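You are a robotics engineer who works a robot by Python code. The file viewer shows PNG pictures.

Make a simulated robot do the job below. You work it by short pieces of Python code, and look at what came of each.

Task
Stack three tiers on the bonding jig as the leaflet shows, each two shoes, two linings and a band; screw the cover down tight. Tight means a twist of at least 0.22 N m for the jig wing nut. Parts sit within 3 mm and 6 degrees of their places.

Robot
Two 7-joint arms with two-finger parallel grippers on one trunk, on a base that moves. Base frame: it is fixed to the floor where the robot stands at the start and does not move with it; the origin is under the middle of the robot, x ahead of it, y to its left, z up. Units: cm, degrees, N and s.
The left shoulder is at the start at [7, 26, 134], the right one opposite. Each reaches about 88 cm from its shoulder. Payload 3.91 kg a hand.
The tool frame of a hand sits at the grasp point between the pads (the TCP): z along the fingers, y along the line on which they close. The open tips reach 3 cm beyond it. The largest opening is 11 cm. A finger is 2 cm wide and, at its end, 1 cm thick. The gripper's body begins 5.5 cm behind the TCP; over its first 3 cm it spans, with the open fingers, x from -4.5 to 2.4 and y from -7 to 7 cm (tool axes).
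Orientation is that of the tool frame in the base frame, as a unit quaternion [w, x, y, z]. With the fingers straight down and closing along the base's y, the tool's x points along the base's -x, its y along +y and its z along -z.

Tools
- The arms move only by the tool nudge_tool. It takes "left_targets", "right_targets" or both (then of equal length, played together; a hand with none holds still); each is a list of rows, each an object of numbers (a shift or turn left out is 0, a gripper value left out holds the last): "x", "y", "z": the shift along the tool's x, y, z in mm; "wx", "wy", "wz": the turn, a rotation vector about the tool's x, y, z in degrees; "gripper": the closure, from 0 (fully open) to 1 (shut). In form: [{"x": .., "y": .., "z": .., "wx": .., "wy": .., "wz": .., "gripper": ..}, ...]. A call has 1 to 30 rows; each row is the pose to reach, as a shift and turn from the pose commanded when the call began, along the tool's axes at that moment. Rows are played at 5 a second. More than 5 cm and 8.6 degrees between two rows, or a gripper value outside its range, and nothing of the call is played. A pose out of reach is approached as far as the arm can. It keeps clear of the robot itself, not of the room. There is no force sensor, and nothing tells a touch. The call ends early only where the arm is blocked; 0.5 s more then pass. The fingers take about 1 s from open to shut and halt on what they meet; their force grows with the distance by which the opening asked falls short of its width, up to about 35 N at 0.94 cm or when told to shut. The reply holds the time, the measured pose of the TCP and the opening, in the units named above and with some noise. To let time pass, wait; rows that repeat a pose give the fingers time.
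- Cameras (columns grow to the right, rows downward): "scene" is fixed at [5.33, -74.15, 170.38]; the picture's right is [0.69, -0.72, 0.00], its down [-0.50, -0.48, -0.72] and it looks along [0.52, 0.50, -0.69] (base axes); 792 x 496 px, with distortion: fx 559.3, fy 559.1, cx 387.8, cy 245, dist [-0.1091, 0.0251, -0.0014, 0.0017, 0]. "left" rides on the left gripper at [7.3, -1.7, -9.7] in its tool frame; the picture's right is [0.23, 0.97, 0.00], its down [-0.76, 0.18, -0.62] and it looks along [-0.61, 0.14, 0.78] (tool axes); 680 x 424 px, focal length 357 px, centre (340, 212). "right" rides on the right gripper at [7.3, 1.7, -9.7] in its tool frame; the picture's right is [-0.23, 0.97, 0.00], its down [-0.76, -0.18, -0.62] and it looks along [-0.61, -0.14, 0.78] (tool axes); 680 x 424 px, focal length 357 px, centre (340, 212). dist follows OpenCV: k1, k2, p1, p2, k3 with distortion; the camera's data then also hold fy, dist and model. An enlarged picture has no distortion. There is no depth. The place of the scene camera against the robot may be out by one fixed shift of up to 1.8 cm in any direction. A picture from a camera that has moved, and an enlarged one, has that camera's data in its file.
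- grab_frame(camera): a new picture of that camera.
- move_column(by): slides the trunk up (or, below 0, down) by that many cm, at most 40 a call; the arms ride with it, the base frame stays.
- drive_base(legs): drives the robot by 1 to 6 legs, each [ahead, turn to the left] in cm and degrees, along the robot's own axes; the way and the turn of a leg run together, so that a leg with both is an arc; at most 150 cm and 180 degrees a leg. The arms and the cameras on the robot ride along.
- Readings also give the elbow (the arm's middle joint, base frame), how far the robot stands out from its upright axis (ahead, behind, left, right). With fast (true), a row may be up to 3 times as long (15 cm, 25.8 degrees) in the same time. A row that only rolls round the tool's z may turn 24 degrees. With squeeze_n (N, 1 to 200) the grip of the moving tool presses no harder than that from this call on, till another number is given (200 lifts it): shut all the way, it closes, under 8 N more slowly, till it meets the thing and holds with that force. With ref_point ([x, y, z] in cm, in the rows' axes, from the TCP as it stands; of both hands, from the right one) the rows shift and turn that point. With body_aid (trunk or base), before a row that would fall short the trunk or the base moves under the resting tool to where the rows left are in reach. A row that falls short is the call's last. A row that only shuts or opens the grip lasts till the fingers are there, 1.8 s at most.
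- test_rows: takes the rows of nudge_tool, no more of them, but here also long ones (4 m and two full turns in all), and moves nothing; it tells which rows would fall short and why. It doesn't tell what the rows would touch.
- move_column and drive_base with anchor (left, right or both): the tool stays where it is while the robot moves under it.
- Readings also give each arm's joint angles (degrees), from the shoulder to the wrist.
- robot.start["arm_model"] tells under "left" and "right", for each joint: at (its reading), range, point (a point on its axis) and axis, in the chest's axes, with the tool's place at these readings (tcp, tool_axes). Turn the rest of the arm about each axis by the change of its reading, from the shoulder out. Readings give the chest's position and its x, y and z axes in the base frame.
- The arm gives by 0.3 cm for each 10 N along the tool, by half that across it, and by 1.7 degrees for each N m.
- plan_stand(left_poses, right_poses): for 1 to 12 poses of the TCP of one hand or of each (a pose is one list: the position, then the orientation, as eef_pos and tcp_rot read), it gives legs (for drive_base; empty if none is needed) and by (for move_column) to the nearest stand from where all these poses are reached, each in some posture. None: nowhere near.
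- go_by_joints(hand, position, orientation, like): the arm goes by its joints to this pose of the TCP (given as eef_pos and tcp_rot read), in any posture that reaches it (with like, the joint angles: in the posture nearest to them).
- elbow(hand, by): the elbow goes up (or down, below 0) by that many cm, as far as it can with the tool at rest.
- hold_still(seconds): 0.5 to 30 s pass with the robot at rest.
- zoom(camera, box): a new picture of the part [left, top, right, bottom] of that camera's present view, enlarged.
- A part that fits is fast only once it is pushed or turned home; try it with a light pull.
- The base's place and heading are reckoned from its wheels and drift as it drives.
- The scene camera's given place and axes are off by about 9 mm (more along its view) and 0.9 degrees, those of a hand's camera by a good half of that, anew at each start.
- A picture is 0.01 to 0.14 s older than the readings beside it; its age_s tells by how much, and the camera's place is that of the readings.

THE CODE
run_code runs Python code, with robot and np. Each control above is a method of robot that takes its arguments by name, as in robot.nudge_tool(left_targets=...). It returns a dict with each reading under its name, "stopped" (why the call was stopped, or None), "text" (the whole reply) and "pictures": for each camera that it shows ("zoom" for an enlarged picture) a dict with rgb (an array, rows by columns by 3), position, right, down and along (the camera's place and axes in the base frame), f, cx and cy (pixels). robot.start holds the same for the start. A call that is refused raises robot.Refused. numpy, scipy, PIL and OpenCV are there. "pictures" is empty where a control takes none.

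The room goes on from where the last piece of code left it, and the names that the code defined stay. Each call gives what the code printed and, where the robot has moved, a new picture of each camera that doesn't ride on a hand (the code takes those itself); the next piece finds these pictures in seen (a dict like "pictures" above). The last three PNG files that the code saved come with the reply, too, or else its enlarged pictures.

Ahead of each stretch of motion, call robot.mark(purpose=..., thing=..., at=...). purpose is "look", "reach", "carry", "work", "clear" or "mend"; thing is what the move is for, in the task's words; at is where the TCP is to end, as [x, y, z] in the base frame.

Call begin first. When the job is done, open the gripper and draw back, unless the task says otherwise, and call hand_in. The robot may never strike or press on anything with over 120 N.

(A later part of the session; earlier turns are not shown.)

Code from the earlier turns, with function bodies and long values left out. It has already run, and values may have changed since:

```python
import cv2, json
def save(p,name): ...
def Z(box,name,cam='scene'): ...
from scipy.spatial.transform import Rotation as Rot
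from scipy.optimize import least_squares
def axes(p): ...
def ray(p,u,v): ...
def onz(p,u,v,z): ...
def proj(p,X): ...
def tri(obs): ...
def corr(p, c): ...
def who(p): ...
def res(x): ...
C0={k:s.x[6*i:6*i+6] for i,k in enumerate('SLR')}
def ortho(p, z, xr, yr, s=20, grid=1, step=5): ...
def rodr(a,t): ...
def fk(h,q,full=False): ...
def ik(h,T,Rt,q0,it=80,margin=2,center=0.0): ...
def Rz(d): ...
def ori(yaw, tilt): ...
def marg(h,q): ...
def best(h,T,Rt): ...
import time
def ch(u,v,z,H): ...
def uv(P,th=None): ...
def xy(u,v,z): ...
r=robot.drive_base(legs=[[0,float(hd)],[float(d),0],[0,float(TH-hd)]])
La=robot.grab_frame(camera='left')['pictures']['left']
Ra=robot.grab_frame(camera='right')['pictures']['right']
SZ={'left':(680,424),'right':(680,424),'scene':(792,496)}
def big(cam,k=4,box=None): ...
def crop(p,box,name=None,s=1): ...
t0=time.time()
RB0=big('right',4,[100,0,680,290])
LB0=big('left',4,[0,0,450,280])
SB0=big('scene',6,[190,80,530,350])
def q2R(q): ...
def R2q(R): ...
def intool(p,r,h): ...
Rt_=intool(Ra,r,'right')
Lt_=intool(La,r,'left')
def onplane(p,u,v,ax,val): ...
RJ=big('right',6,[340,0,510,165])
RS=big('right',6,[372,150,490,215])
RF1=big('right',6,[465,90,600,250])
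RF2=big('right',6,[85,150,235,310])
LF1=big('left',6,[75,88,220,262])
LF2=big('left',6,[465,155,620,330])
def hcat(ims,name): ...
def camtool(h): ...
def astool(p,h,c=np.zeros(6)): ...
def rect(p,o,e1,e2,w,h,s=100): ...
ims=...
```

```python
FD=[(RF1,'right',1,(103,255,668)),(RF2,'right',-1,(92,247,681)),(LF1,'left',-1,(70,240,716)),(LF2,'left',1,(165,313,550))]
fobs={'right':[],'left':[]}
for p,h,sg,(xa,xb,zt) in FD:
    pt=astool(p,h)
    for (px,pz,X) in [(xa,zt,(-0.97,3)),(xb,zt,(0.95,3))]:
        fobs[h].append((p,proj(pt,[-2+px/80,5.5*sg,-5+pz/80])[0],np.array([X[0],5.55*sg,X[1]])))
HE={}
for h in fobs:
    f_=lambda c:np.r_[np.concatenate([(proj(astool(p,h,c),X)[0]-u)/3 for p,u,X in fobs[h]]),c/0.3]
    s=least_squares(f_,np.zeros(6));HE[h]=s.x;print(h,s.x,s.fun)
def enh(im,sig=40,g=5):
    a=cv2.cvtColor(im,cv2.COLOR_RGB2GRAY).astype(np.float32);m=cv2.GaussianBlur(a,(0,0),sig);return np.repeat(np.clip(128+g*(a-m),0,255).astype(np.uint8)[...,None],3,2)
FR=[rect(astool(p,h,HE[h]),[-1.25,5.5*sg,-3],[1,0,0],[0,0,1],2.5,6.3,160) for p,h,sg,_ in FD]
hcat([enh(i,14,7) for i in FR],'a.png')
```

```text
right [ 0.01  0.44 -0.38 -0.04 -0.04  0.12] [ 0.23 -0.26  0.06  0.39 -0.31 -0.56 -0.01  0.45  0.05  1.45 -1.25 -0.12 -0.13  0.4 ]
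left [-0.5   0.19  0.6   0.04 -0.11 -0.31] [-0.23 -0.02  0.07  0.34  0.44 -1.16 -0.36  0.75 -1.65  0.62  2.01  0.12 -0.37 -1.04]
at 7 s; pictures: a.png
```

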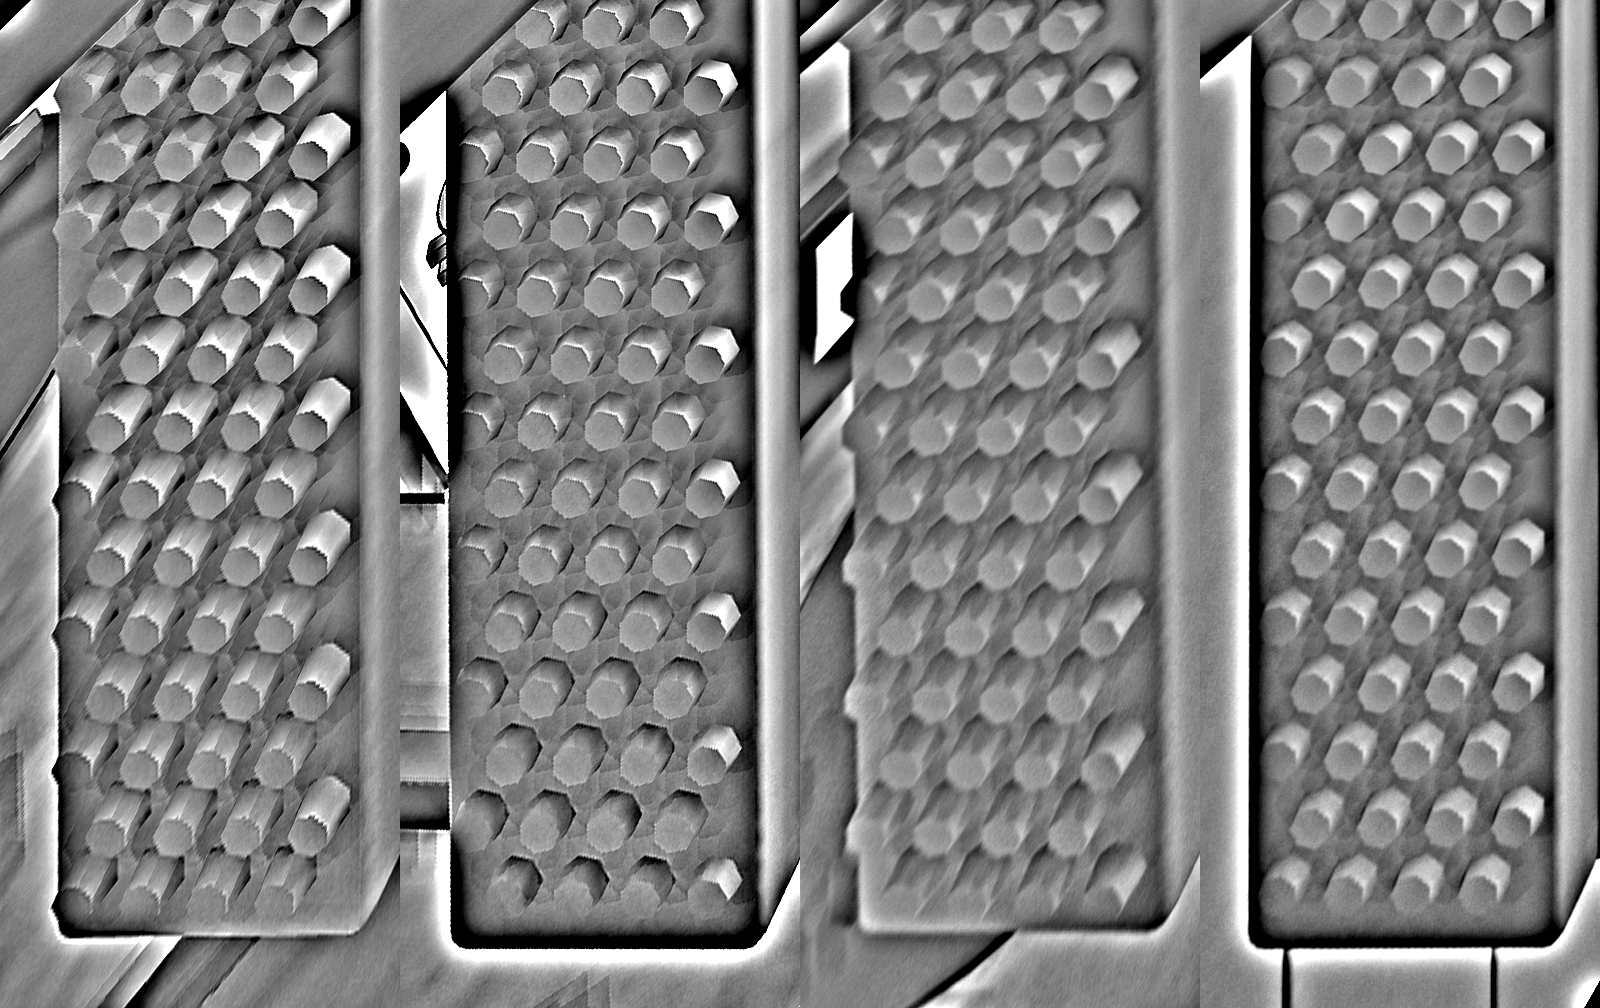

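```python
rows={0:{1:(833,107,309),3:(700,107,308),5:(565,107,308),7:(429,107,308),9:(295,107,307),11:(160,107,307)},
1:{2:(765,106,306),4:(630,106,305),6:(497,105,305),8:(362,105,305),10:(228,105,305),12:(94,104,304)},
2:{2:(767,99,300),4:(635,99,299),6:(501,97,298),8:(368,95,297),10:(234,94,296),12:(100,93,295)},
3:{1:(824,111,312),3:(689,111,312),5:(555,111,312),7:(422,111,313),9:(287,112,313),11:(153,112,313)}}
tipz={0:936,1:947,2:930,3:947}
stud={'right':[],'left':[]};tipo={'right':[],'left':[]}
for i,(p,h,sg,_) in enumerate(FD):
    pt=astool(p,h,HE[h])
    for rw,(pz,xa,xb) in rows[i].items():
        for px,X in((xa,-1.25),(xb,1.75)):
            stud[h].append((p,proj(pt,[-1.25+px/160,5.5*sg,-3+pz/160])[0],sg,rw,X))
    for px in (90,330): tipo[h].append((p,proj(pt,[-1.25+px/160,5.5*sg,-3+tipz[i]/160])[0],sg))
def fres(h,c,Y,pitch,z0,zt=3.0,hs=0.06):
    r_=[]
    for p,u,sg,rw,X in stud[h]:
        P=onplane(astool(p,h,c),*u,1,sg*Y);r_+=[(P[0]-X*pitch)/0.01,(P[2]-(z0-rw*pitch))/0.012]
    for p,u,sg in tipo[h]:
        r_.append((onplane(astool(p,h,c),*u,1,sg*(Y+hs))[2]-zt)/0.03)
    return np.array(r_)
for Y in (5.5,5.44):
    f_=lambda x:np.r_[fres('right',x[:6],Y,x[12],x[13]),fres('left',x[6:12],Y,x[12],x[13]),x[:12]/0.5]
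    s=least_squares(f_,np.r_[HE['right'],HE['left'],0.42,2.6]);print(Y,s.x[:6],s.x[6:12],s.x[12:].round(4).tolist(),np.sqrt(np.mean(s.fun**2)))
    print(np.sqrt(np.diag(np.linalg.inv(s.jac.T@s.jac))))
    if Y==5.5: HE1={'right':s.x[:6].copy(),'left':s.x[6:12].copy()}
```

```text
5.5 [-0.02  0.39 -0.45 -0.14  0.01  0.2 ] [-0.56  0.12  0.56 -0.07  0.11 -0.18] [0.4188, 2.5773] 0.43953219009986416
[0.01 0.02 0.01 0.07 0.05 0.02 0.01 0.02 0.01 0.07 0.06 0.02 0.   0.01]
5.44 [-0.02  0.36 -0.29 -0.14  0.01  0.2 ] [-0.56  0.09  0.71 -0.07  0.11 -0.18] [0.4142, 2.5801] 0.4365397093955716
[0.01 0.02 0.01 0.07 0.05 0.02 0.01 0.02 0.01 0.08 0.06 0.02 0.   0.01]
at 7 s; pictures: none, as the robot has not moved
```

```python
from scipy.ndimage import map_coordinates,gaussian_filter1d
def score(p,cls):
    k='_s'+cls
    if k not in p:
        a=cv2.GaussianBlur(p['rgb'].astype(np.float32),(0,0),0.8)+2;R_,G_,B_=a[...,0],a[...,1],a[...,2]
        p[k]={'red':lambda:(R_-G_)/(R_+G_)/0.35,'green':lambda:(G_-R_)/(G_+R_)/0.28,'gray':lambda:(B_-R_)/(B_+R_)/0.22,'blue':lambda:(B_-R_)/(B_+R_)/0.55,'lum':lambda:np.log(R_+G_+B_)/0.5}[cls]()
    return p[k]
def arcp(r_,a0,a1,n,c=(0,0)):
    a=np.radians(np.linspace(a0,a1,n));return np.c_[c[0]+r_*np.cos(a),c[1]+r_*np.sin(a)]
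def seg(a,b,n): return np.linspace(np.array(a,float),np.array(b,float),n)
def prism(curves,z0,z1,vert=True):
    # curves: list of 2D polylines forming a closed outline. returns solid and 3D edge polylines
    E=[np.c_[c,np.full(len(c),z)] for c in curves for z in(z0,z1)]
    if vert: E+=[seg([*c[0],z0],[*c[0],z1],9) for c in curves]
    return [(np.vstack(curves),z0,z1)],E
def arcprism(ri,ro,a0,a1,z0,z1,n=60,vert=True):
    o=arcp(ro,a0,a1,n);i=arcp(ri,a1,a0,n);return prism([o,seg(o[-1],i[0],5),i,seg(i[-1],o[0],5)],z0,z1,vert)
def disc(r_,z0,z1,c=(0,0),n=120): return prism([arcp(r_,0,360,n,c)],z0,z1,False)
def box(x0,x1,y0,y1,z0,z1,n=10,yaw=0):
    P=np.array([(x0,y0),(x1,y0),(x1,y1),(x0,y1)])@Rz(yaw)[:2,:2].T;return prism([seg(P[i],P[(i+1)%4],n) for i in range(4)],z0,z1)
def U(*a): return sum([x[0] for x in a],[]),sum([x[1] for x in a],[])
def pose(P,n):
    return Rot.from_rotvec(np.radians([P.get(n+'.rx',0),P.get(n+'.ry',0),0])).as_matrix()@Rz(P.get(n+'.a',0)),np.array([P[n+'.x'],P[n+'.y'],P[n+'.z'] if n+'.z' in P else P['zf']])
SH={}
SH['lin']=lambda P:arcprism(P['l.ri'],P['l.ro'],-P['l.b'],P['l.b'],0,P['l.h'])
SH['jig']=lambda P:disc(P['j.R'],0,P['j.hb'])
SH['plate']=lambda P:disc(P['p.R'],0,P['p.h'])
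SH['cover']=lambda P:disc(P['c.R'],0,P['c.h'])
CLS=dict(lin='red',jig='green',plate='green',cover='gray',shoe='gray',band='blue')
def cam_of(v,P):
    p=v['p'];h=v['h'];c=np.array([P.get('%s.c%d'%(h,i),0) for i in range(6)]);q=corr({k:p[k] for k in('position','right','down','along','f','cx','cy')},c)
    n=v['n']
    if n+'.d0' in P:
        d=np.array([P['%s.d%d'%(n,i)] for i in range(6)]);Rm=Rot.from_rotvec(np.radians(d[3:])).as_matrix();piv=v.get('piv',q['position'])
        q['position']=Rm@(q['position']-piv)+piv+d[:3]
        for k in('right','down','along'):q[k]=Rm@q[k]
    return q
def samples(P,n,kind):
    So,E=SH[kind](P);Rm,t=pose(P,n)
    return np.vstack([(e[1:]+e[:-1])/2 for e in E])@Rm.T+t,np.vstack([e[1:]-e[:-1] for e in E])@Rm.T,So,Rm,t
def maskof(q,shape,So,Rm,t):
    m=np.zeros(shape,np.uint8)
    for poly,z0,z1 in So:
        a=(proj(q,np.c_[poly,np.full(len(poly),z0)]@Rm.T+t)*16).clip(-2e5,2e5).astype(np.int32);b=(proj(q,np.c_[poly,np.full(len(poly),z1)]@Rm.T+t)*16).clip(-2e5,2e5).astype(np.int32)
        cv2.fillPoly(m,[a],1,shift=4);cv2.fillPoly(m,[b],1,shift=4)
        for i in range(len(a)): j=(i+1)%len(a);cv2.fillPoly(m,[np.array([a[i],a[j],b[j],b[i]])],1,shift=4)
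    return m
def match(v,P,n,kind,w,cls=None,thr=0.45):
    q=cam_of(v,P);X,Tn,So,Rm,t=samples(P,n,kind);S=score(v['p'],cls or CLS[kind]);H,W=S.shape
    u=proj(q,X);d=proj(q,X+0.01*Tn/np.linalg.norm(Tn,axis=1)[:,None])-u;d/=np.linalg.norm(d,axis=1)[:,None]+1e-12;nr=np.c_[d[:,1],-d[:,0]]
    wp=max(4,int(w*q['f']/np.median(np.linalg.norm(X-q['position'],axis=1))))
    ok=(u[:,0]>wp+6)&(u[:,0]<W-wp-6)&(u[:,1]>wp+6)&(u[:,1]<H-wp-6)&((X-q['position'])@q['along']>1)
    idx=np.where(ok)[0]
    if len(idx)==0:return idx,u[idx],nr[idx]
    m=maskof(q,(H,W),So,Rm,t);g=lambda pts:m[pts[:,1].round().astype(int),pts[:,0].round().astype(int)]
    a=g(u[idx]+2.5*nr[idx]);b=g(u[idx]-2.5*nr[idx]);keep=a!=b;nr[idx[a>b]]*=-1;idx=idx[keep]
    ss=np.arange(-wp-5,wp+5.01,0.5);pr=u[idx,None,:]+ss[None,:,None]*nr[idx,None,:];dd=d[idx,None,:]
    pf=sum(map_coordinates(S,[(pr+o*dd)[...,1],(pr+o*dd)[...,0]],order=1,mode='nearest') for o in(-1.5,0,1.5))/3
    if len(idx)==0:return idx,u[idx],nr[idx]
    gr=-gaussian_filter1d(pf,2,axis=1,order=1);gr[:,:10]=0;gr[:,-10:]=0;k=gr.argmax(1);ar=np.arange(len(k));k=k.clip(9,len(ss)-10)
    con=pf[ar,k-8]-pf[ar,k+8];den=gr[ar,k-1]-2*gr[ar,k]+gr[ar,k+1];off=ss[k]+0.5*np.clip(0.5*(gr[ar,k-1]-gr[ar,k+1])/np.where(np.abs(den)>1e-9,den,-1),-1,1)
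    good=(con>thr)&(k>10)&(k<len(ss)-11)
    if 'occ' in v:
        e=(u[idx]+off[:,None]*nr[idx]).round().astype(int);good&=v['occ'][e[:,1].clip(0,H-1),e[:,0].clip(0,W-1)]==0
    idx=idx[good];return idx,u[idx]+off[good,None]*nr[idx],nr[idx]
def fit(P,free,items,ws=(0.8,0.4,0.2,0.12),pts=(),prior=None,verbose=True,sig=1.5):
    # items: (view,name,kind[,cls]); pts: (view,fn(P)->X,(u,v),sigma); prior: name->(mean,sd)
    P=dict(P);prior=prior or {}
    for w in ws:
        M=[match(it[0],P,it[1],it[2],w,*it[3:]) for it in items]
        def rs(x,split=False):
            Q=dict(P);Q.update(zip(free,x));o=[];cc={};sc={}
            for it,(idx,u,nr) in zip(items,M):
                v,n,kind=it[:3]
                if len(idx)==0:o.append(np.zeros(0));continue
                if v['n'] not in cc:cc[v['n']]=cam_of(v,Q)
                if (n,kind) not in sc:sc[n,kind]=samples(Q,n,kind)[0]
                o.append(((proj(cc[v['n']],sc[n,kind][idx])-u)*nr).sum(1)/sig)
            for v,fn,u,s_ in pts:
                if v['n'] not in cc:cc[v['n']]=cam_of(v,Q)
                o.append((proj(cc[v['n']],fn(Q))[0]-u)/s_)
            return o if split else np.concatenate(o)
        pk=[k for k in prior if k in free];pi=[free.index(k) for k in pk];pm=np.array([prior[k][0] for k in pk]);ps=np.array([prior[k][1] for k in pk])
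        x=np.array([P[k] for k in free],float)
        for itn in range(6):
            r0=rs(x);J=np.array([(rs(x+1e-4*np.eye(len(x))[i])-r0)/1e-4 for i in range(len(x))]).T
            c_=max(1.0,1.5*np.median(np.abs(r0)));wt=1/(1+(r0/c_)**2)/4
            if len(pts): wt[-2*len(pts):]=1/(1+(r0[-2*len(pts):]/max(3,c_))**2)
            A=J.T@(J*wt[:,None])+1e-6*np.eye(len(x));b=-J.T@(wt*r0)
            if pk: A[pi,pi]+=1/ps**2;b[pi]+=(pm-x[pi])/ps**2
            dx=np.linalg.solve(A,b);x=x+dx
            if np.abs(dx).max()<2e-3:break
        P.update(zip(free,x))
    sd=np.sqrt(np.diag(np.linalg.inv(A)));fit.M=list(zip(items,M));fit.sd=dict(zip(free,sd))
    if verbose:
        o=rs(x,True)
        print(' | '.join('%s:%s n%d m%.1f'%(it[0]['n'],it[1],len(e),sig*np.median(np.abs(e)) if len(e) else 0) for it,e in zip(items,o)))
        if len(pts):print('pts',[np.round(e*p_[3],1).tolist() for e,p_ in zip(o[len(items):],pts)])
        print(', '.join('%s=%.3f(%.3f)'%(k,P[k],s_) for k,s_ in zip(free,sd)))
    return P
def draw(v,P,objs,name=None,box=None,s=1,hits=True):
    q=cam_of(v,P);im=v['p']['rgb'].copy()
    for n,kind in objs:
        So,E=SH[kind](P);Rm,t=pose(P,n)
        for e in E: cv2.polylines(im,[(proj(q,e@Rm.T+t)*16).clip(-2e5,2e5).astype(np.int32)],False,(0,255,255),1,cv2.LINE_AA,4)
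    if hits:
        for it,(idx,u,nr) in getattr(fit,'M',[]):
            if it[0] is v:
                for a in u:cv2.circle(im,tuple((a*16).astype(int).tolist()),24,(255,0,255),-1,cv2.LINE_AA,4)
    if box is not None: im=im[int(box[1]):int(box[3]),int(box[0]):int(box[2])]
    if s!=1: im=cv2.resize(im,None,fx=s,fy=s,interpolation=cv2.INTER_AREA if s<1 else cv2.INTER_CUBIC)
    if name:save(im,name)
    return im
P={'zf':88.86,'l.ri':7.35,'l.ro':7.75,'l.b':62.5,'l.h':2.8,'j.R':9.75,'j.hb':1.2,'p.R':8.25,'p.h':0.4,'c.R':7.6,'c.h':0.4}
for h in('left','right'):
    for i in range(6):P['%s.c%d'%(h,i)]=HE1[h][i]
for i in range(6):P['scene.c%d'%i]=C0['S'][i]
vR0=dict(n='R0',h='right',p=RB0);vL0=dict(n='L0',h='left',p=LB0);vS0=dict(n='S0',h='scene',p=SB0)
qR=cam_of(vR0,P);qL=cam_of(vL0,P);qS=cam_of(vS0,P)
crop(LB0,[0,0,3000,3000],'a.png',0.7)
for nm,a in dict(nut=(294,222),tip=(835,331),e6=(893,406),e5=(1313,334),e4=(1352,229)).items(): print(nm,onz(qR,a[0]/0.6,a[1]/0.6,dict(nut=90.14,tip=103.59).get(nm,91.69)))
```

```text
nut [ 53.17 -16.77  90.14]
tip [ 65.04   7.   103.59]
e6 [78.87  9.52 91.69]
e5 [85.14 32.53 91.69]
e4 [79.04 34.24 91.69]
at 7 s; pictures: a.png
```

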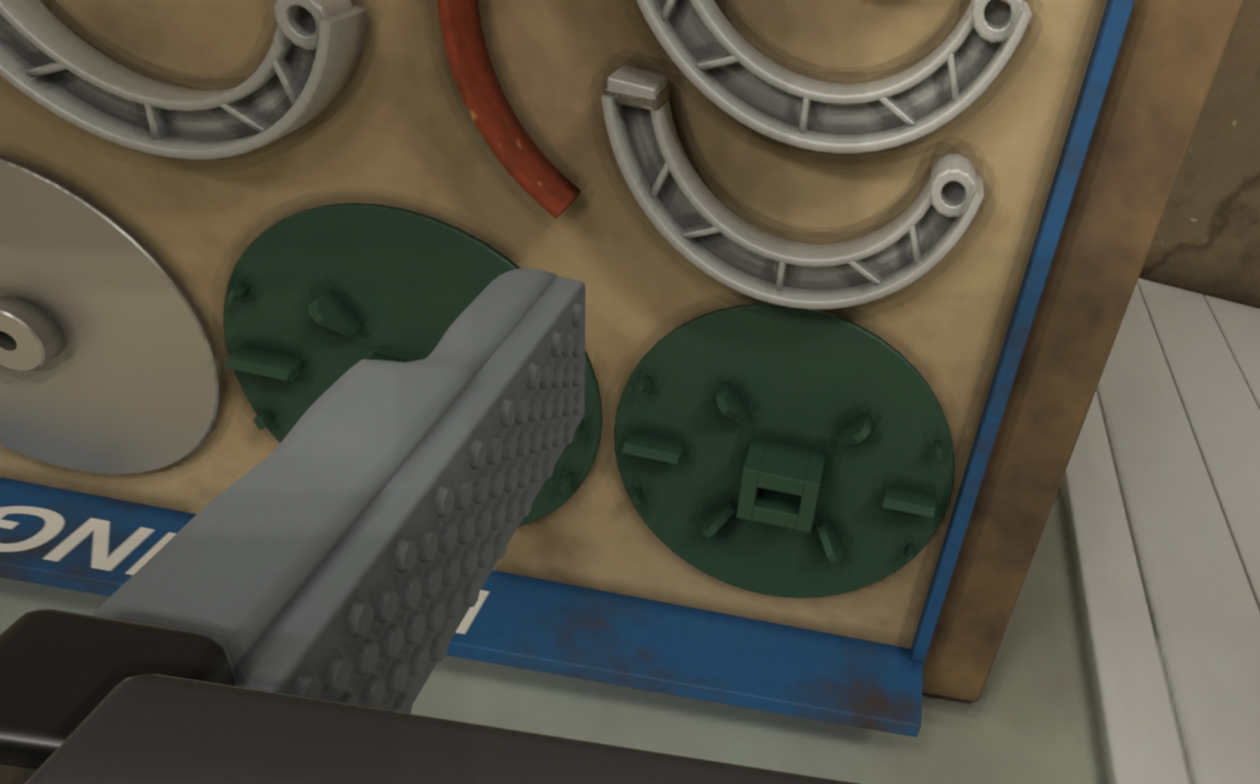

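```python
def setp(n,x,y,a=0,z=None):
    P[n+'.x']=x;P[n+'.y']=y;P[n+'.a']=a
    if z is not None:P[n+'.z']=z
setp('l1',43.8,-11.65,-14.3);setp('l2',52.5,-14.05,-14.3);setp('l3',61.2,-16.3,-14.3);setp('l4',64.3,-12.8,75.5);setp('l5',63.4,27.3,-104.5);setp('l6',80.3,22.4,-104.5)
setp('J',65,6.9,-14.5);setp('pA',99.1,24.3,-14.5);setp('pB',94.5,7.6,-14.5);setp('cv',90.9,-9.1)
for n,x,y in[('e6',78.87,9.52),('e5',85.14,32.53),('e4',79.04,34.24),('nut',53.17,-16.77)]:setp(n,x,y)
P.update({'e.h':2.8,'tip.h':14.7,'nut.h':1.3,'c.hb':2.1})
pt=lambda n,h:(lambda Q:np.array([Q[n+'.x'],Q[n+'.y'],Q['zf']+Q[h]]))
pR=lambda a,b:((a+.5)/0.6-.5,(b+.5)/0.6-.5);pL=lambda a,b:((a+.5)/0.7-.5,(b+.5)/0.7-.5)
pts0=[(vR0,pt('e6','e.h'),pR(893,406),2),(vL0,pt('e6','e.h'),pL(300,19),2),(vS0,pt('e6','e.h'),pR(549,328),2),
(vR0,pt('e5','e.h'),pR(1313,334),2),(vL0,pt('e5','e.h'),pL(953,192),2),(vS0,pt('e5','e.h'),pR(405,173),2),
(vR0,pt('e4','e.h'),pR(1352,229),2),(vL0,pt('e4','e.h'),pL(996,15),2),(vS0,pt('e4','e.h'),pR(329,196),2),
(vR0,pt('J','tip.h'),pR(835,331),2),(vS0,pt('J','tip.h'),pR(399,282),2),
(vR0,pt('nut','nut.h'),pR(294,222),2),(vS0,pt('nut','nut.h'),pR(531,735),2),
(vL0,pt('cv','c.hb'),pL(5,340),3),(vS0,pt('cv','c.hb'),pR(865,372),2)]
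XY=lambda *ns:[n+s_ for n in ns for s_ in('.x','.y')];XYA=lambda *ns:[n+s_ for n in ns for s_ in('.x','.y','.a')]
SC=['scene.c%d'%i for i in range(6)]
pri={k:(P[k],1.0) for k in SC};pri.update({'e.h':(2.8,0.3)})
P=fit(P,SC+XY('e6','e5','e4','J','nut','cv')+['zf','tip.h','nut.h','c.hb'],[],ws=(1,),pts=pts0,prior=pri)
it0=[(v,n,'lin') for v in(vR0,vS0) for n in('l1','l2','l3','l4','l5','l6')]+[(vL0,'l6','lin'),(vR0,'J','jig'),(vS0,'J','jig'),(vL0,'pA','plate'),(vS0,'pA','plate'),(vL0,'pB','plate'),(vS0,'pB','plate'),(vR0,'pB','plate')]
for i in range(6):
    P['L0.d%d'%i]=0;pri['L0.d%d'%i]=(0,0.1 if i<3 else 0.2)
DD=lambda n:['%s.d%d'%(n,i) for i in range(6)]
fr=SC+DD('L0')+XY('e6','e5','e4','J','nut','cv','pA','pB')+XYA('l1','l2','l3','l4','l5','l6')+['zf','tip.h','nut.h','c.hb','e.h','l.ri','l.ro','l.b','l.h','j.R','j.hb','p.R']
P=fit(P,XY('pA','pB')+XYA('l1','l2','l3','l4','l5','l6'),it0,ws=(1,0.6,0.3),verbose=False)
P=fit(P,fr,it0,ws=(0.4,0.2,0.12),pts=pts0,prior=pri)
OB=[(n,'lin') for n in('l1','l2','l3','l4','l5','l6')]+[('J','jig'),('pA','plate'),('pB','plate')]
draw(vR0,P,OB,'a.png',[200,0,1900,850],0.9);draw(vS0,P,OB,'b.png',[150,150,1450,1450],0.9);
```

```text
pts [[1.1, -2.2], [-1.1, 1.7], [-0.5, 1.4], [2.2, -5.7], [-4.3, 2.5], [-0.3, 0.2], [0.2, -4.9], [-1.5, 1.9], [-0.3, -0.5], [-0.1, -0.7], [0.7, -0.7], [-0.0, -0.2], [0.2, -0.1], [0.1, -0.5], [0.2, -0.2]]
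scene.c0=1.907(0.500), scene.c1=-0.694(0.581), scene.c2=-0.468(0.595), scene.c3=0.545(0.254), scene.c4=-0.264(0.209), scene.c5=-0.200(0.196), e6.x=79.074(0.040), e6.y=9.624(0.048), e5.x=85.255(0.056), e5.y=32.813(0.049), e4.x=79.136(0.043), e4.y=34.469(0.041), J.x=65.166(0.128), J.y=7.019(0.054), nut.x=53.217(0.073), nut.y=-16.874(0.112), cv.x=91.430(0.097), cv.y=-8.936(0.136), zf=88.542(0.066), tip.h=14.830(0.196), nut.h=1.360(0.216), c.hb=2.064(0.132)
R0:l1 n155 m0.2 | R0:l2 n166 m0.2 | R0:l3 n151 m0.2 | R0:l4 n159 m0.2 | R0:l5 n83 m0.2 | R0:l6 n39 m0.1 | S0:l1 n147 m0.2 | S0:l2 n149 m0.2 | S0:l3 n152 m0.2 | S0:l4 n126 m0.1 | S0:l5 n144 m0.3 | S0:l6 n133 m0.2 | L0:l6 n78 m0.5 | R0:J n107 m0.3 | S0:J n114 m0.2 | L0:pA n136 m0.3 | S0:pA n104 m0.8 | L0:pB n93 m0.5 | S0:pB n123 m0.7 | R0:pB n56 m0.4
pts [[0.6, 1.8], [0.1, -0.1], [-1.0, 2.3], [1.8, 0.4], [-1.4, 0.3], [-0.6, 1.1], [-0.3, 1.9], [0.8, -1.0], [-0.0, 0.2], [-2.6, 2.4], [0.4, 0.7], [-0.0, -0.3], [0.3, -0.2], [0.0, -0.2], [0.1, -0.1]]
scene.c0=1.401(0.129), scene.c1=-0.731(0.141), scene.c2=-0.946(0.302), scene.c3=0.561(0.044), scene.c4=0.003(0.039), scene.c5=-0.158(0.032), L0.d0=0.008(0.083), L0.d1=-0.005(0.081), L0.d2=0.009(0.069), L0.d3=-0.158(0.095), L0.d4=-0.290(0.097), L0.d5=-0.276(0.079), e6.x=79.130(0.118), e6.y=9.547(0.045), e5.x=85.388(0.137), e5.y=32.718(0.098), e4.x=79.277(0.113), e4.y=34.374(0.100), J.x=65.102(0.071), J.y=6.925(0.014), nut.x=53.203(0.059), nut.y=-16.844(0.091), cv.x=91.443(0.180), cv.y=-9.124(0.084), pA.x=99.201(0.187), pA.y=24.268(0.072), pB.x=94.655(0.171), pB.y=7.448(0.025), l1.x=43.635(0.021), l1.y=-11.798(0.057), l1.a=-14.866(0.106), l2.x=52.363(0.033), l2.y=-14.107(0.065), l2.a=-14.869(0.112), l3.x=61.092(0.059), l3.y=-16.422(0.073), l3.a=-14.915(0.135), l4.x=64.465(0.068), l4.y=-13.112(0.063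), l4.a=75.838(0.138), l5.x=63.453(0.066), l5.y=27.212(0.077), l5.a=-104.817(0.303), l6.x=80.452(0.121), l6.y=22.373(0.061), l6.a=-105.491(0.166), zf=89.033(0.161), tip.h=14.536(0.087), nut.h=0.931(0.093), c.hb=1.820(0.082), e.h=2.453(0.053), l.ri=7.487(0.029), l.ro=7.875(0.030), l.b=62.015(0.134), l.h=2.672(0.020), j.R=9.809(0.036), j.hb=1.008(0.041), p.R=8.332(0.031)
at 7 s; pictures: a.png, b.png
```

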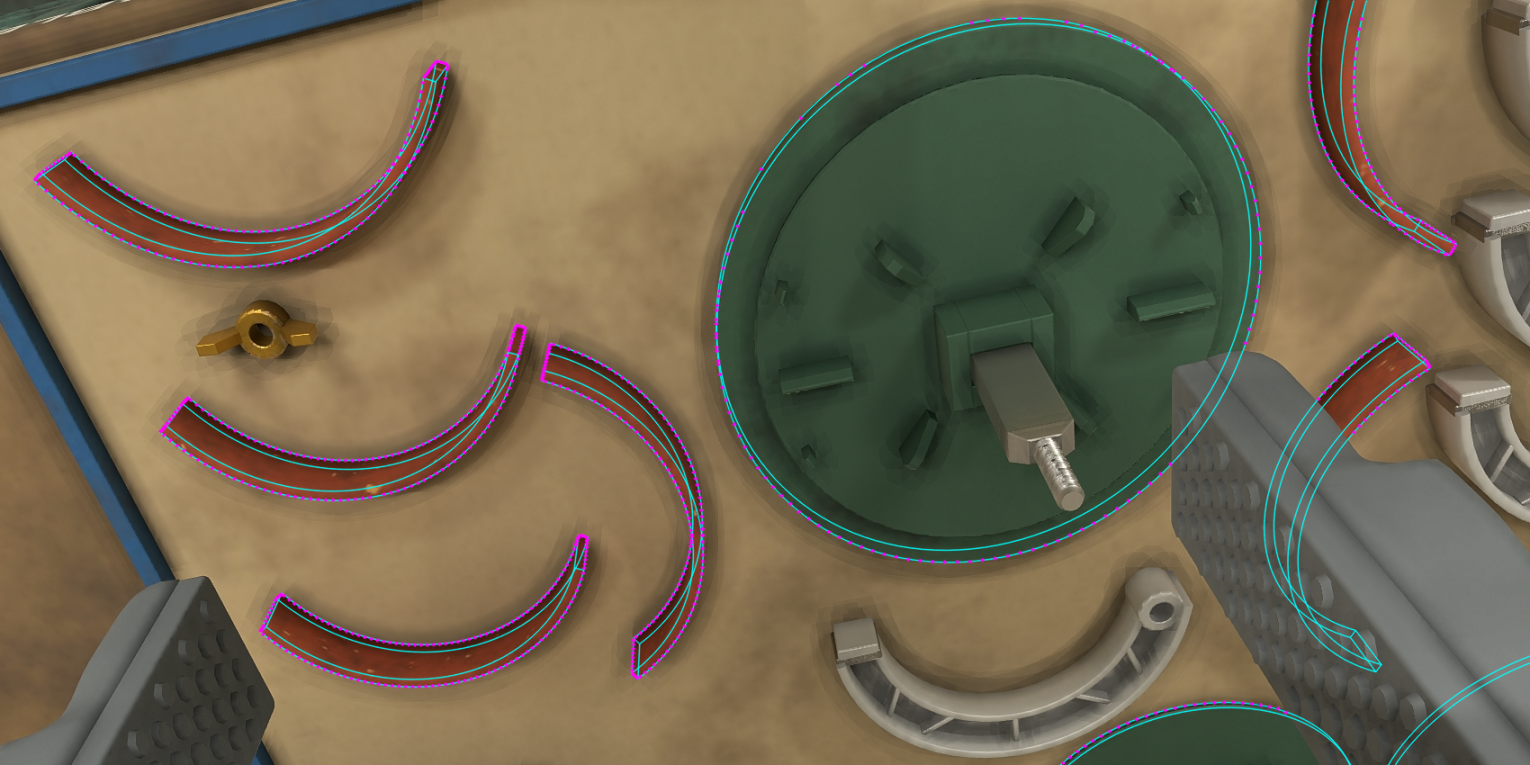

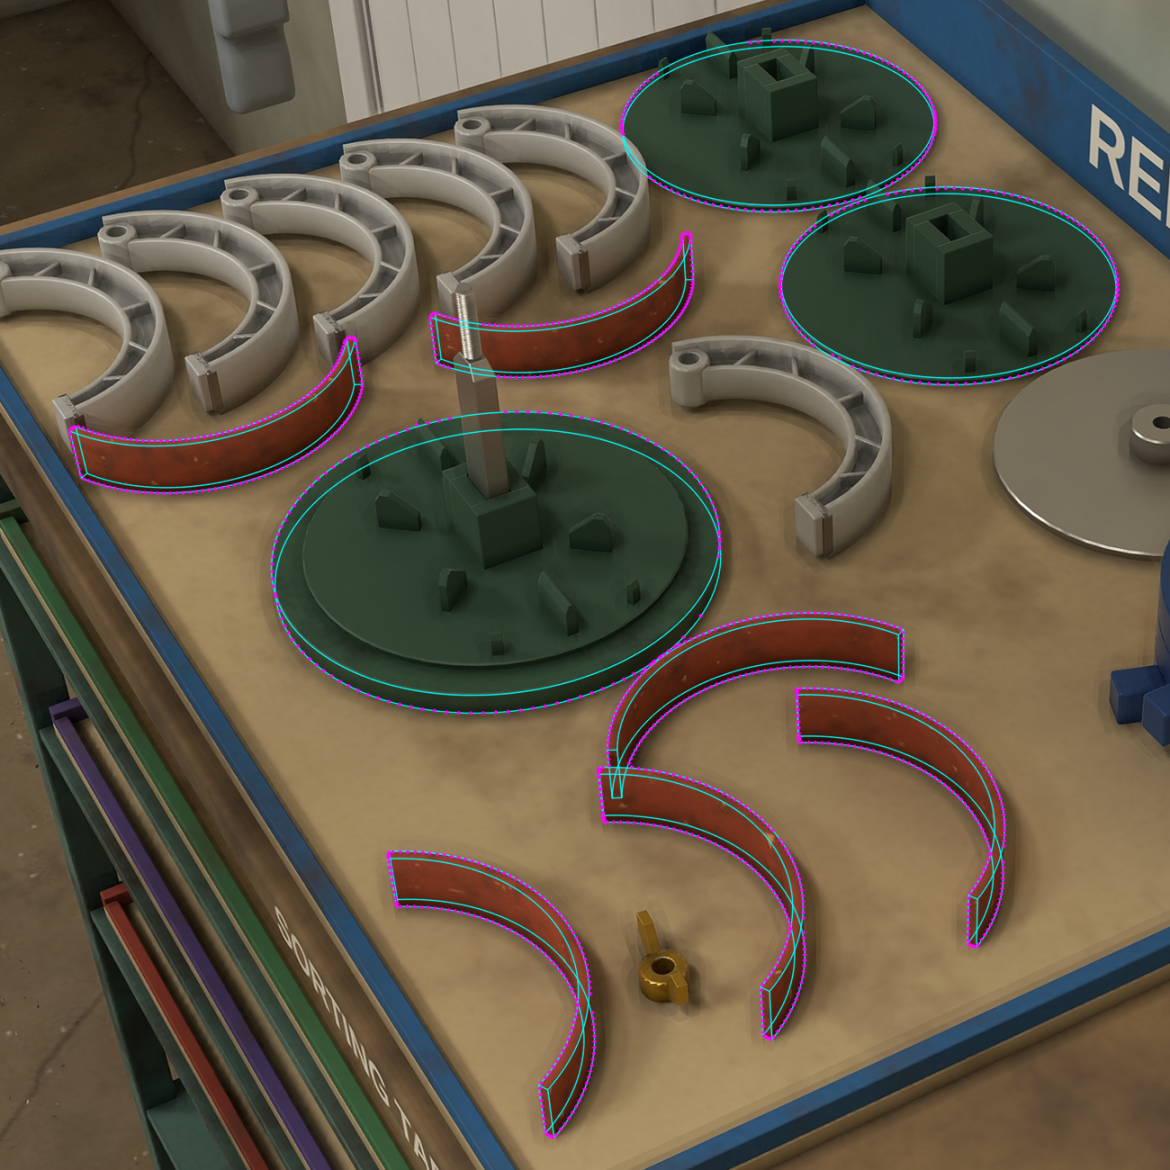

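```python
def withcam(v,P):
    q=cam_of(v,P);q['rgb']=v['p']['rgb'];return q
def topv(v,P,c,a,z,ur,vr,s=60,step=1,gain=1):
    # local frame at c turned by a: up=+u, left=+v
    q=withcam(v,P);Rm=Rz(a);q['position']=Rm.T@(q['position']-[c[0],c[1],0])
    for k in('right','down','along'):q[k]=Rm.T@q[k]
    if gain!=1:q['rgb']=np.clip(q['rgb'].astype(np.float32)*gain,0,255).astype(np.uint8)
    return ortho(q,z,ur,vr,s=s,step=step)
c5=np.array([P['e5.x'],P['e5.y'],0])+Rz(-14.9)@[-1.2,-6.2,0]
save(topv(vL0,P,c5,-14.9,P['zf']+2.45,(-1,9),(-9,9),s=70),'a.png')
vRJ=dict(n='R0',h='right',p=RJ)
save(topv(vRJ,P,(P['J.x'],P['J.y']),-14.9,P['zf']+1.8,(-9,9),(-9,9),s=65,gain=2),'b.png')
```

```text
at 7 s; pictures: a.png, b.png
```

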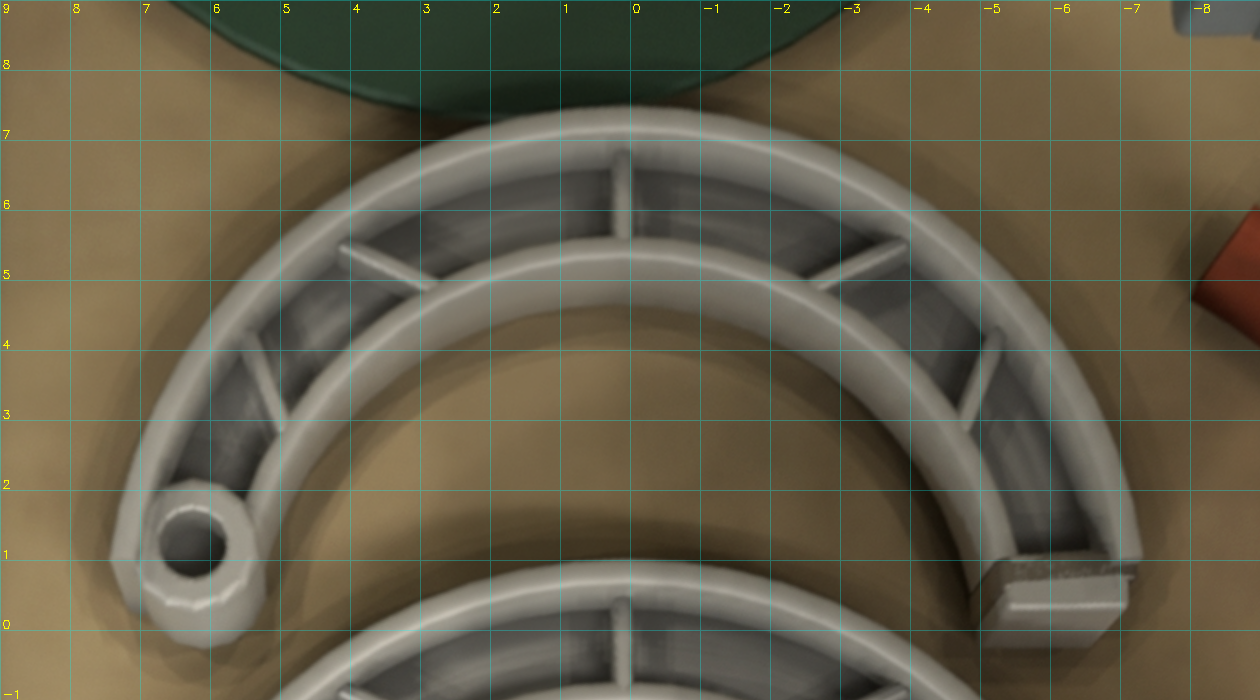

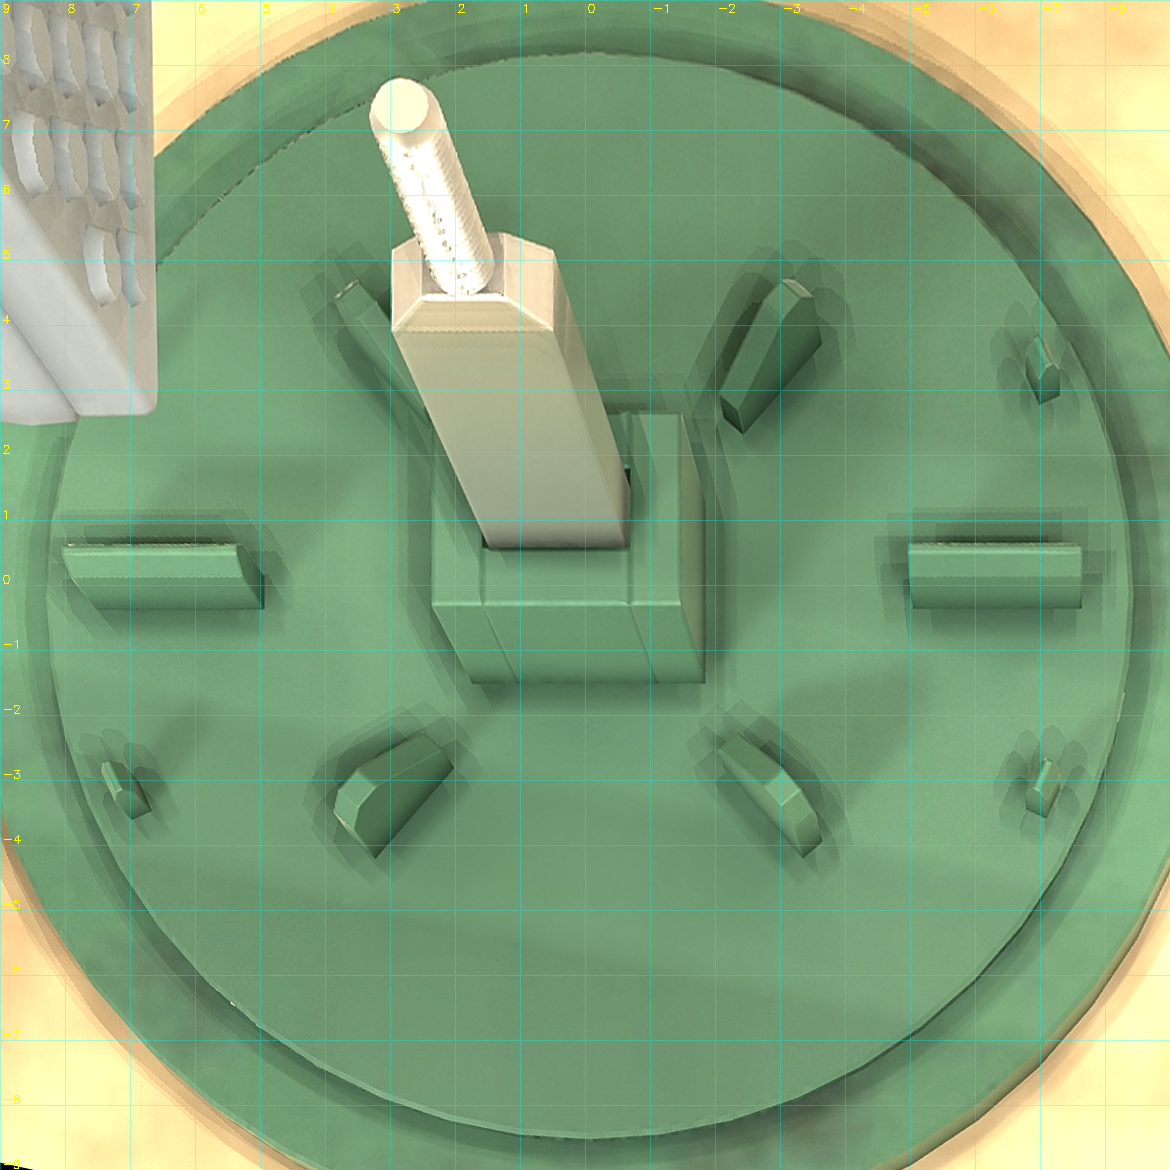

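```python
qR=cam_of(vRJ,P);qS=cam_of(vS0,P);pS=lambda a,b:(430+(a+.5)/2-.5,450+(b+.5)/2-.5)
def jl(X): return Rz(-P['J.a'])@(X-[P['J.x'],P['J.y'],P['zf']])
P['J.a']=-14.9
for nm,a,b in[('hubB',(416,511),(518,663)),('hubT',(440,561),(502,543)),('hubT+-',(447,684),(630,502)),('hubT-+',(616,523),(424,449)),('divB',(158,619),(701,811)),('divT',(164,653),(708,748)),('lugB',(329,399),(423,757)),('lugT',(345,445),(436,667)),('pegB',(158,467),(535,856)),('pegT',(163,500),(542,803)),('postSh',(540,721),(494,250)),('postT',(575,738),(487,208))]:
    X,e=tri([(qR,*a),(qS,*pS(*b))]);print(nm,jl(X),e)
def shoe(P):
    e=P['s.e'];H=P['s.h']
    return U(arcprism(P['s.ro']-0.33,P['s.ro'],-P['s.b'],P['s.b'],0,H),arcprism(P['s.ri'],P['s.ro']-0.2,-80,76,e,H-e,vert=False),disc(P['s.er'],e,H-e,(P['s.eu'],P['s.ev']),24),box(P['s.pu'],1.0,-P['s.pv1'],-P['s.pv0'],e,H-e,8))
SH['shoe']=shoe
P.update({'s.e':0.35,'s.h':2.8,'s.ro':7.45,'s.ri':5.3,'s.b':82,'s.er':0.85,'s.eu':1.2,'s.ev':6.2,'s.pu':0.35,'s.pv0':5.35,'s.pv1':7.05})
for i,(x,y) in {1:(60.85,39.3),2:(66.98,37.65),3:(73.15,36.0),4:(P['e4.x'],P['e4.y']),5:(P['e5.x'],P['e5.y']),6:(P['e6.x'],P['e6.y'])}.items():
    c=np.array([x,y,0])+Rz(-14.9)@[-1.2,-6.2,0];setp('s%d'%i,c[0],c[1],-14.9)
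eye=lambda n:(lambda Q:pose(Q,n)[1]+pose(Q,n)[0]@[Q['s.eu'],Q['s.ev'],Q['s.h']-Q['s.e']])
pts1=[(vR0,eye('s6'),pR(893,406),2),(vL0,eye('s6'),pL(300,19),2),(vS0,eye('s6'),pR(549,328),2),(vR0,eye('s5'),pR(1313,334),2),(vL0,eye('s5'),pL(953,192),2),(vS0,eye('s5'),pR(405,173),2),
(vR0,eye('s4'),pR(1352,229),2),(vL0,eye('s4'),pL(996,15),2),(vS0,eye('s4'),pR(329,196),2)]+pts0[9:]
it1=[(v,'s%d'%i,'shoe') for v in(vR0,vS0) for i in range(1,7)]+[(vL0,'s%d'%i,'shoe') for i in(4,5,6)]
SN=['s%d'%i for i in range(1,7)];SD=['s.e','s.h','s.ro','s.ri','s.b','s.er','s.eu','s.ev','s.pu','s.pv0','s.pv1']
P=fit(P,XYA(*SN),it1,ws=(0.4,0.25),pts=pts1[:9],verbose=False)
P=fit(P,XYA(*SN)+SD,it1,ws=(0.25,0.15,0.1),pts=pts1[:9])
OB+=[(n,'shoe') for n in SN]
draw(vL0,P,OB,'a.png',[0,0,1500,500],1);draw(vR0,P,OB,'b.png',[1050,0,2320,880],1);
```

```text
hubB [-1.35 -1.78  1.56] [0.01 0.01]
hubT [-1.34 -1.75  4.52] [0.02 0.02]
hubT+- [ 1.35 -1.82  4.48] [0. 0.]
hubT-+ [-1.35  1.83  4.43] [0.01 0.01]
divB [-0.21 -7.62  1.6 ] [0.03 0.03]
divT [ 0.03 -7.61  3.03] [0.01 0.01]
lugB [-4.07 -3.34  1.5 ] [0. 0.]
lugT [-3.64 -3.3   3.47] [0.1 0.1]
pegB [-3.45 -7.07  1.51] [0.01 0.01]
pegT [-3.18 -7.09  2.73] [0.02 0.02]
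postSh [-0.45 -0.97 10.63] [0. 0.]
postT [-0.28 -0.46 11.22] [0. 0.]
R0:s1 n0 m0.0 | R0:s2 n74 m0.3 | R0:s3 n114 m0.4 | R0:s4 n125 m0.6 | R0:s5 n58 m0.5 | R0:s6 n158 m0.3 | S0:s1 n114 m0.5 | S0:s2 n100 m0.4 | S0:s3 n101 m0.4 | S0:s4 n95 m0.5 | S0:s5 n96 m0.5 | S0:s6 n136 m0.6 | L0:s4 n99 m0.4 | L0:s5 n157 m0.4 | L0:s6 n80 m0.4
pts [[-0.1, 0.7], [4.3, 1.3], [0.1, 4.6], [0.1, -0.5], [-0.0, 1.1], [0.3, 3.0], [-2.8, -0.2], [1.5, -2.2], [0.1, 2.9]]
s1.x=57.776(0.026), s1.y=33.684(0.035), s1.a=-14.953(0.437), s2.x=63.987(0.018), s2.y=32.086(0.018), s2.a=-14.870(0.490), s3.x=70.193(0.019), s3.y=30.447(0.016), s3.a=-14.859(0.407), s4.x=76.393(0.017), s4.y=28.786(0.010), s4.a=-15.019(0.326), s5.x=82.590(0.018), s5.y=27.138(0.011), s5.a=-14.849(0.270), s6.x=76.342(0.017), s6.y=3.921(0.011), s6.a=-14.611(0.328), s.e=0.504(0.014), s.h=2.806(0.014), s.ro=7.402(0.013), s.ri=5.461(0.014), s.b=82.222(0.326), s.er=1.018(0.020), s.eu=1.330(0.040), s.ev=6.165(0.019), s.pu=0.345(0.036), s.pv0=5.449(0.021), s.pv1=7.226(0.028)
at 7 s; pictures: a.png, b.png
```

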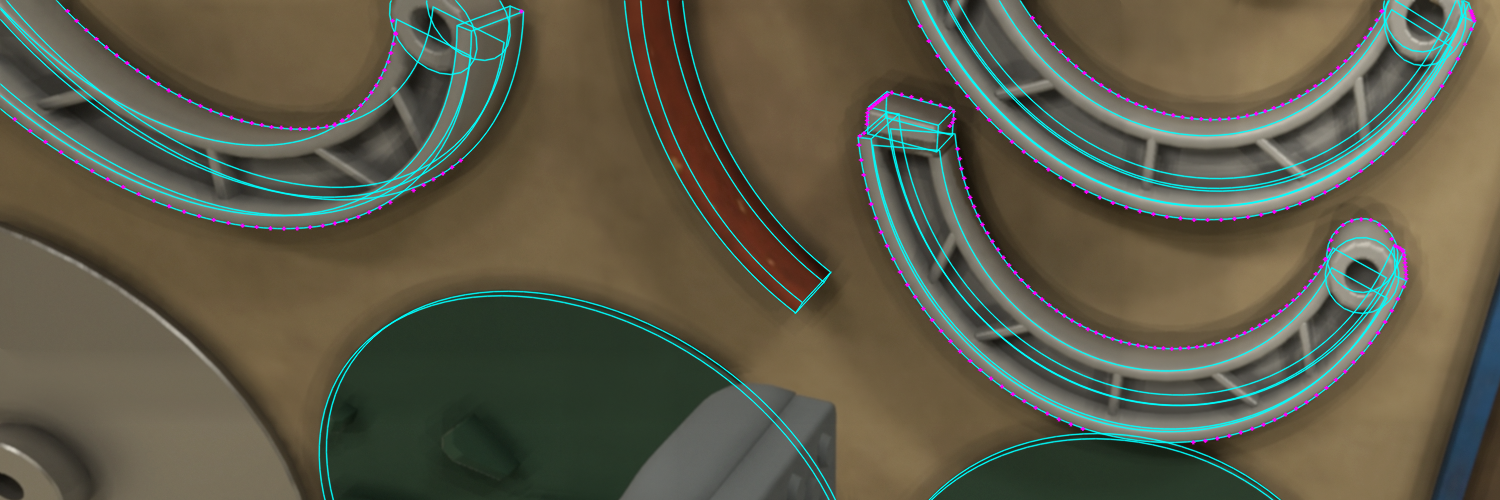

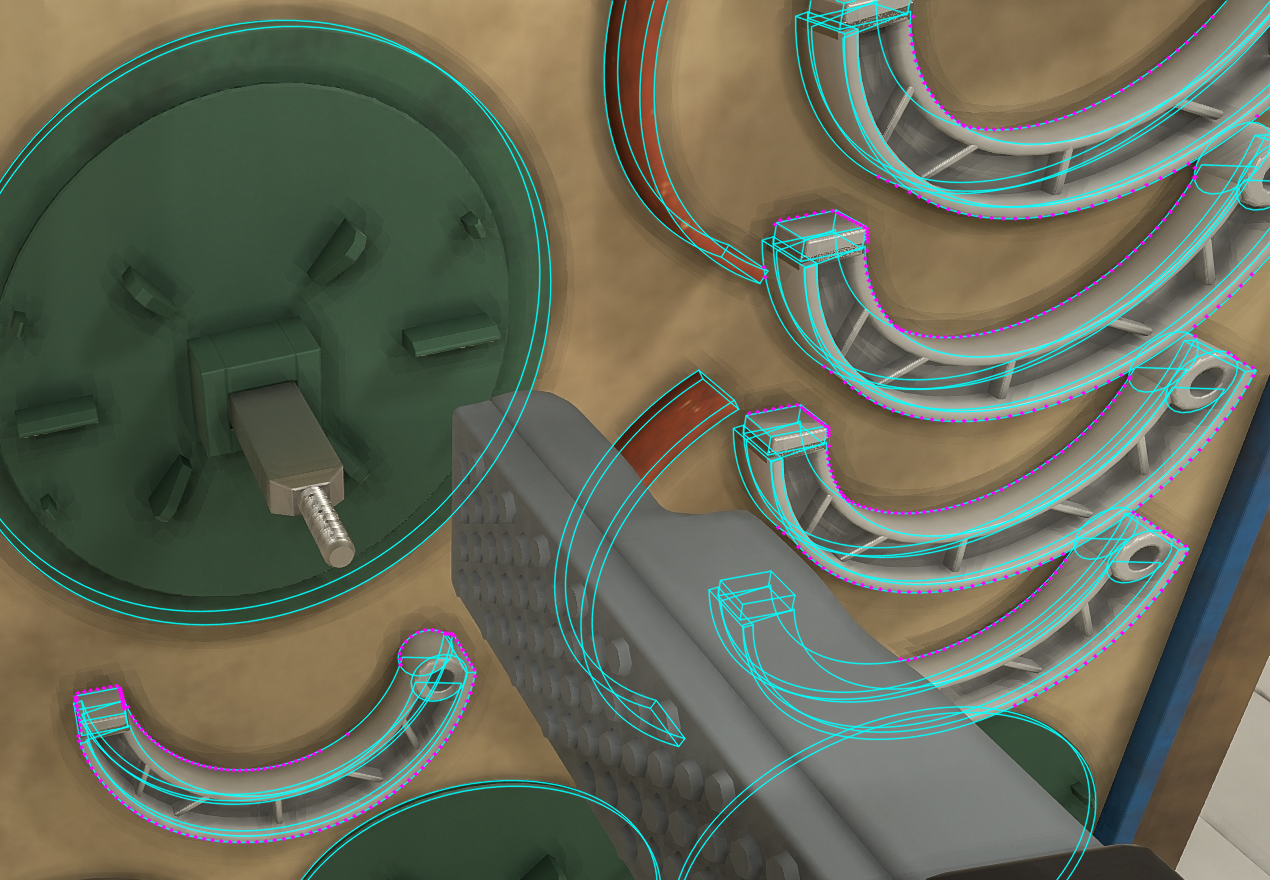

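```python
def ringp(ri,ro,z0,z1):
    a=arcprism(ri,ro,0,180,z0,z1,60,False);b=arcprism(ri,ro,180,360,z0,z1,60,False)
    return a[0]+b[0],disc(ri,z0,z1)[1]+disc(ro,z0,z1)[1]
def lugs(P,a,z0): 
    return U(*[box(P['b.ro']-0.1,P['b.L'],-P['b.w'],P['b.w'],z0+P['b.lz0'],z0+P['b.lz1'],8,a+k) for k in(0,180)])
SH['band']=lambda P:U(ringp(P['b.ri'],P['b.ro'],0,P['b.h']),lugs(P,0,0))
SH['bands']=lambda P:U(ringp(P['b.ri'],P['b.ro'],0,3*P['b.h']),lugs(P,P['B.a0'],0),lugs(P,P['B.a1'],P['b.h']),lugs(P,P['B.a2'],2*P['b.h']));CLS['bands']='blue'
P.update({'b.ri':8.0,'b.ro':8.4,'b.h':1.7,'b.L':10.4,'b.w':0.75,'b.lz0':0,'b.lz1':1.7,'B.a0':-24,'B.a1':-10,'B.a2':5});setp('B',85.3,-24.6,0)
it2=[(vS0,'B','bands'),(vR0,'B','bands')]
P=fit(P,XY('B')+['B.a0','B.a1','B.a2','b.h'],it2,ws=(0.8,0.6,0.4),verbose=False)
P=fit(P,XY('B')+['B.a0','B.a1','B.a2','b.h','b.ri','b.ro','b.L','b.w','b.lz0','b.lz1'],it2,ws=(0.4,0.2,0.1))
P['c.R']=7.7;P['c.h']=0.3
P=fit(P,XY('cv')+['c.R'],[(v,'cv','cover') for v in(vS0,vR0,vL0)],ws=(0.6,0.3,0.15),pts=pts0[-2:])
OB+=[('B','bands'),('cv','cover')]
draw(vS0,P,OB,'a.png',[1230,520,1960,1090],1.6);draw(vR0,P,OB,'b.png',[560,840,1340,1130],1.6);
crop(SB0,[1360,820,1640,1020],'c.png',3);
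```

```text
S0:B n169 m0.3 | R0:B n135 m0.3
B.x=85.142(0.025), B.y=-25.083(0.015), B.a0=-28.309(0.934), B.a1=-14.855(0.296), B.a2=5.270(0.641), b.h=1.783(0.012), b.ri=8.008(0.020), b.ro=8.356(0.024), b.L=10.360(0.058), b.w=0.738(0.045), b.lz0=0.042(0.079), b.lz1=1.660(0.252)
S0:cv n84 m1.8 | R0:cv n86 m1.5 | L0:cv n49 m1.4
pts [[1.6, 3.5], [2.5, -1.1]]
cv.x=91.565(0.015), cv.y=-9.150(0.018), c.R=7.779(0.012)
at 7 s; pictures: a.png, b.png, c.png
```

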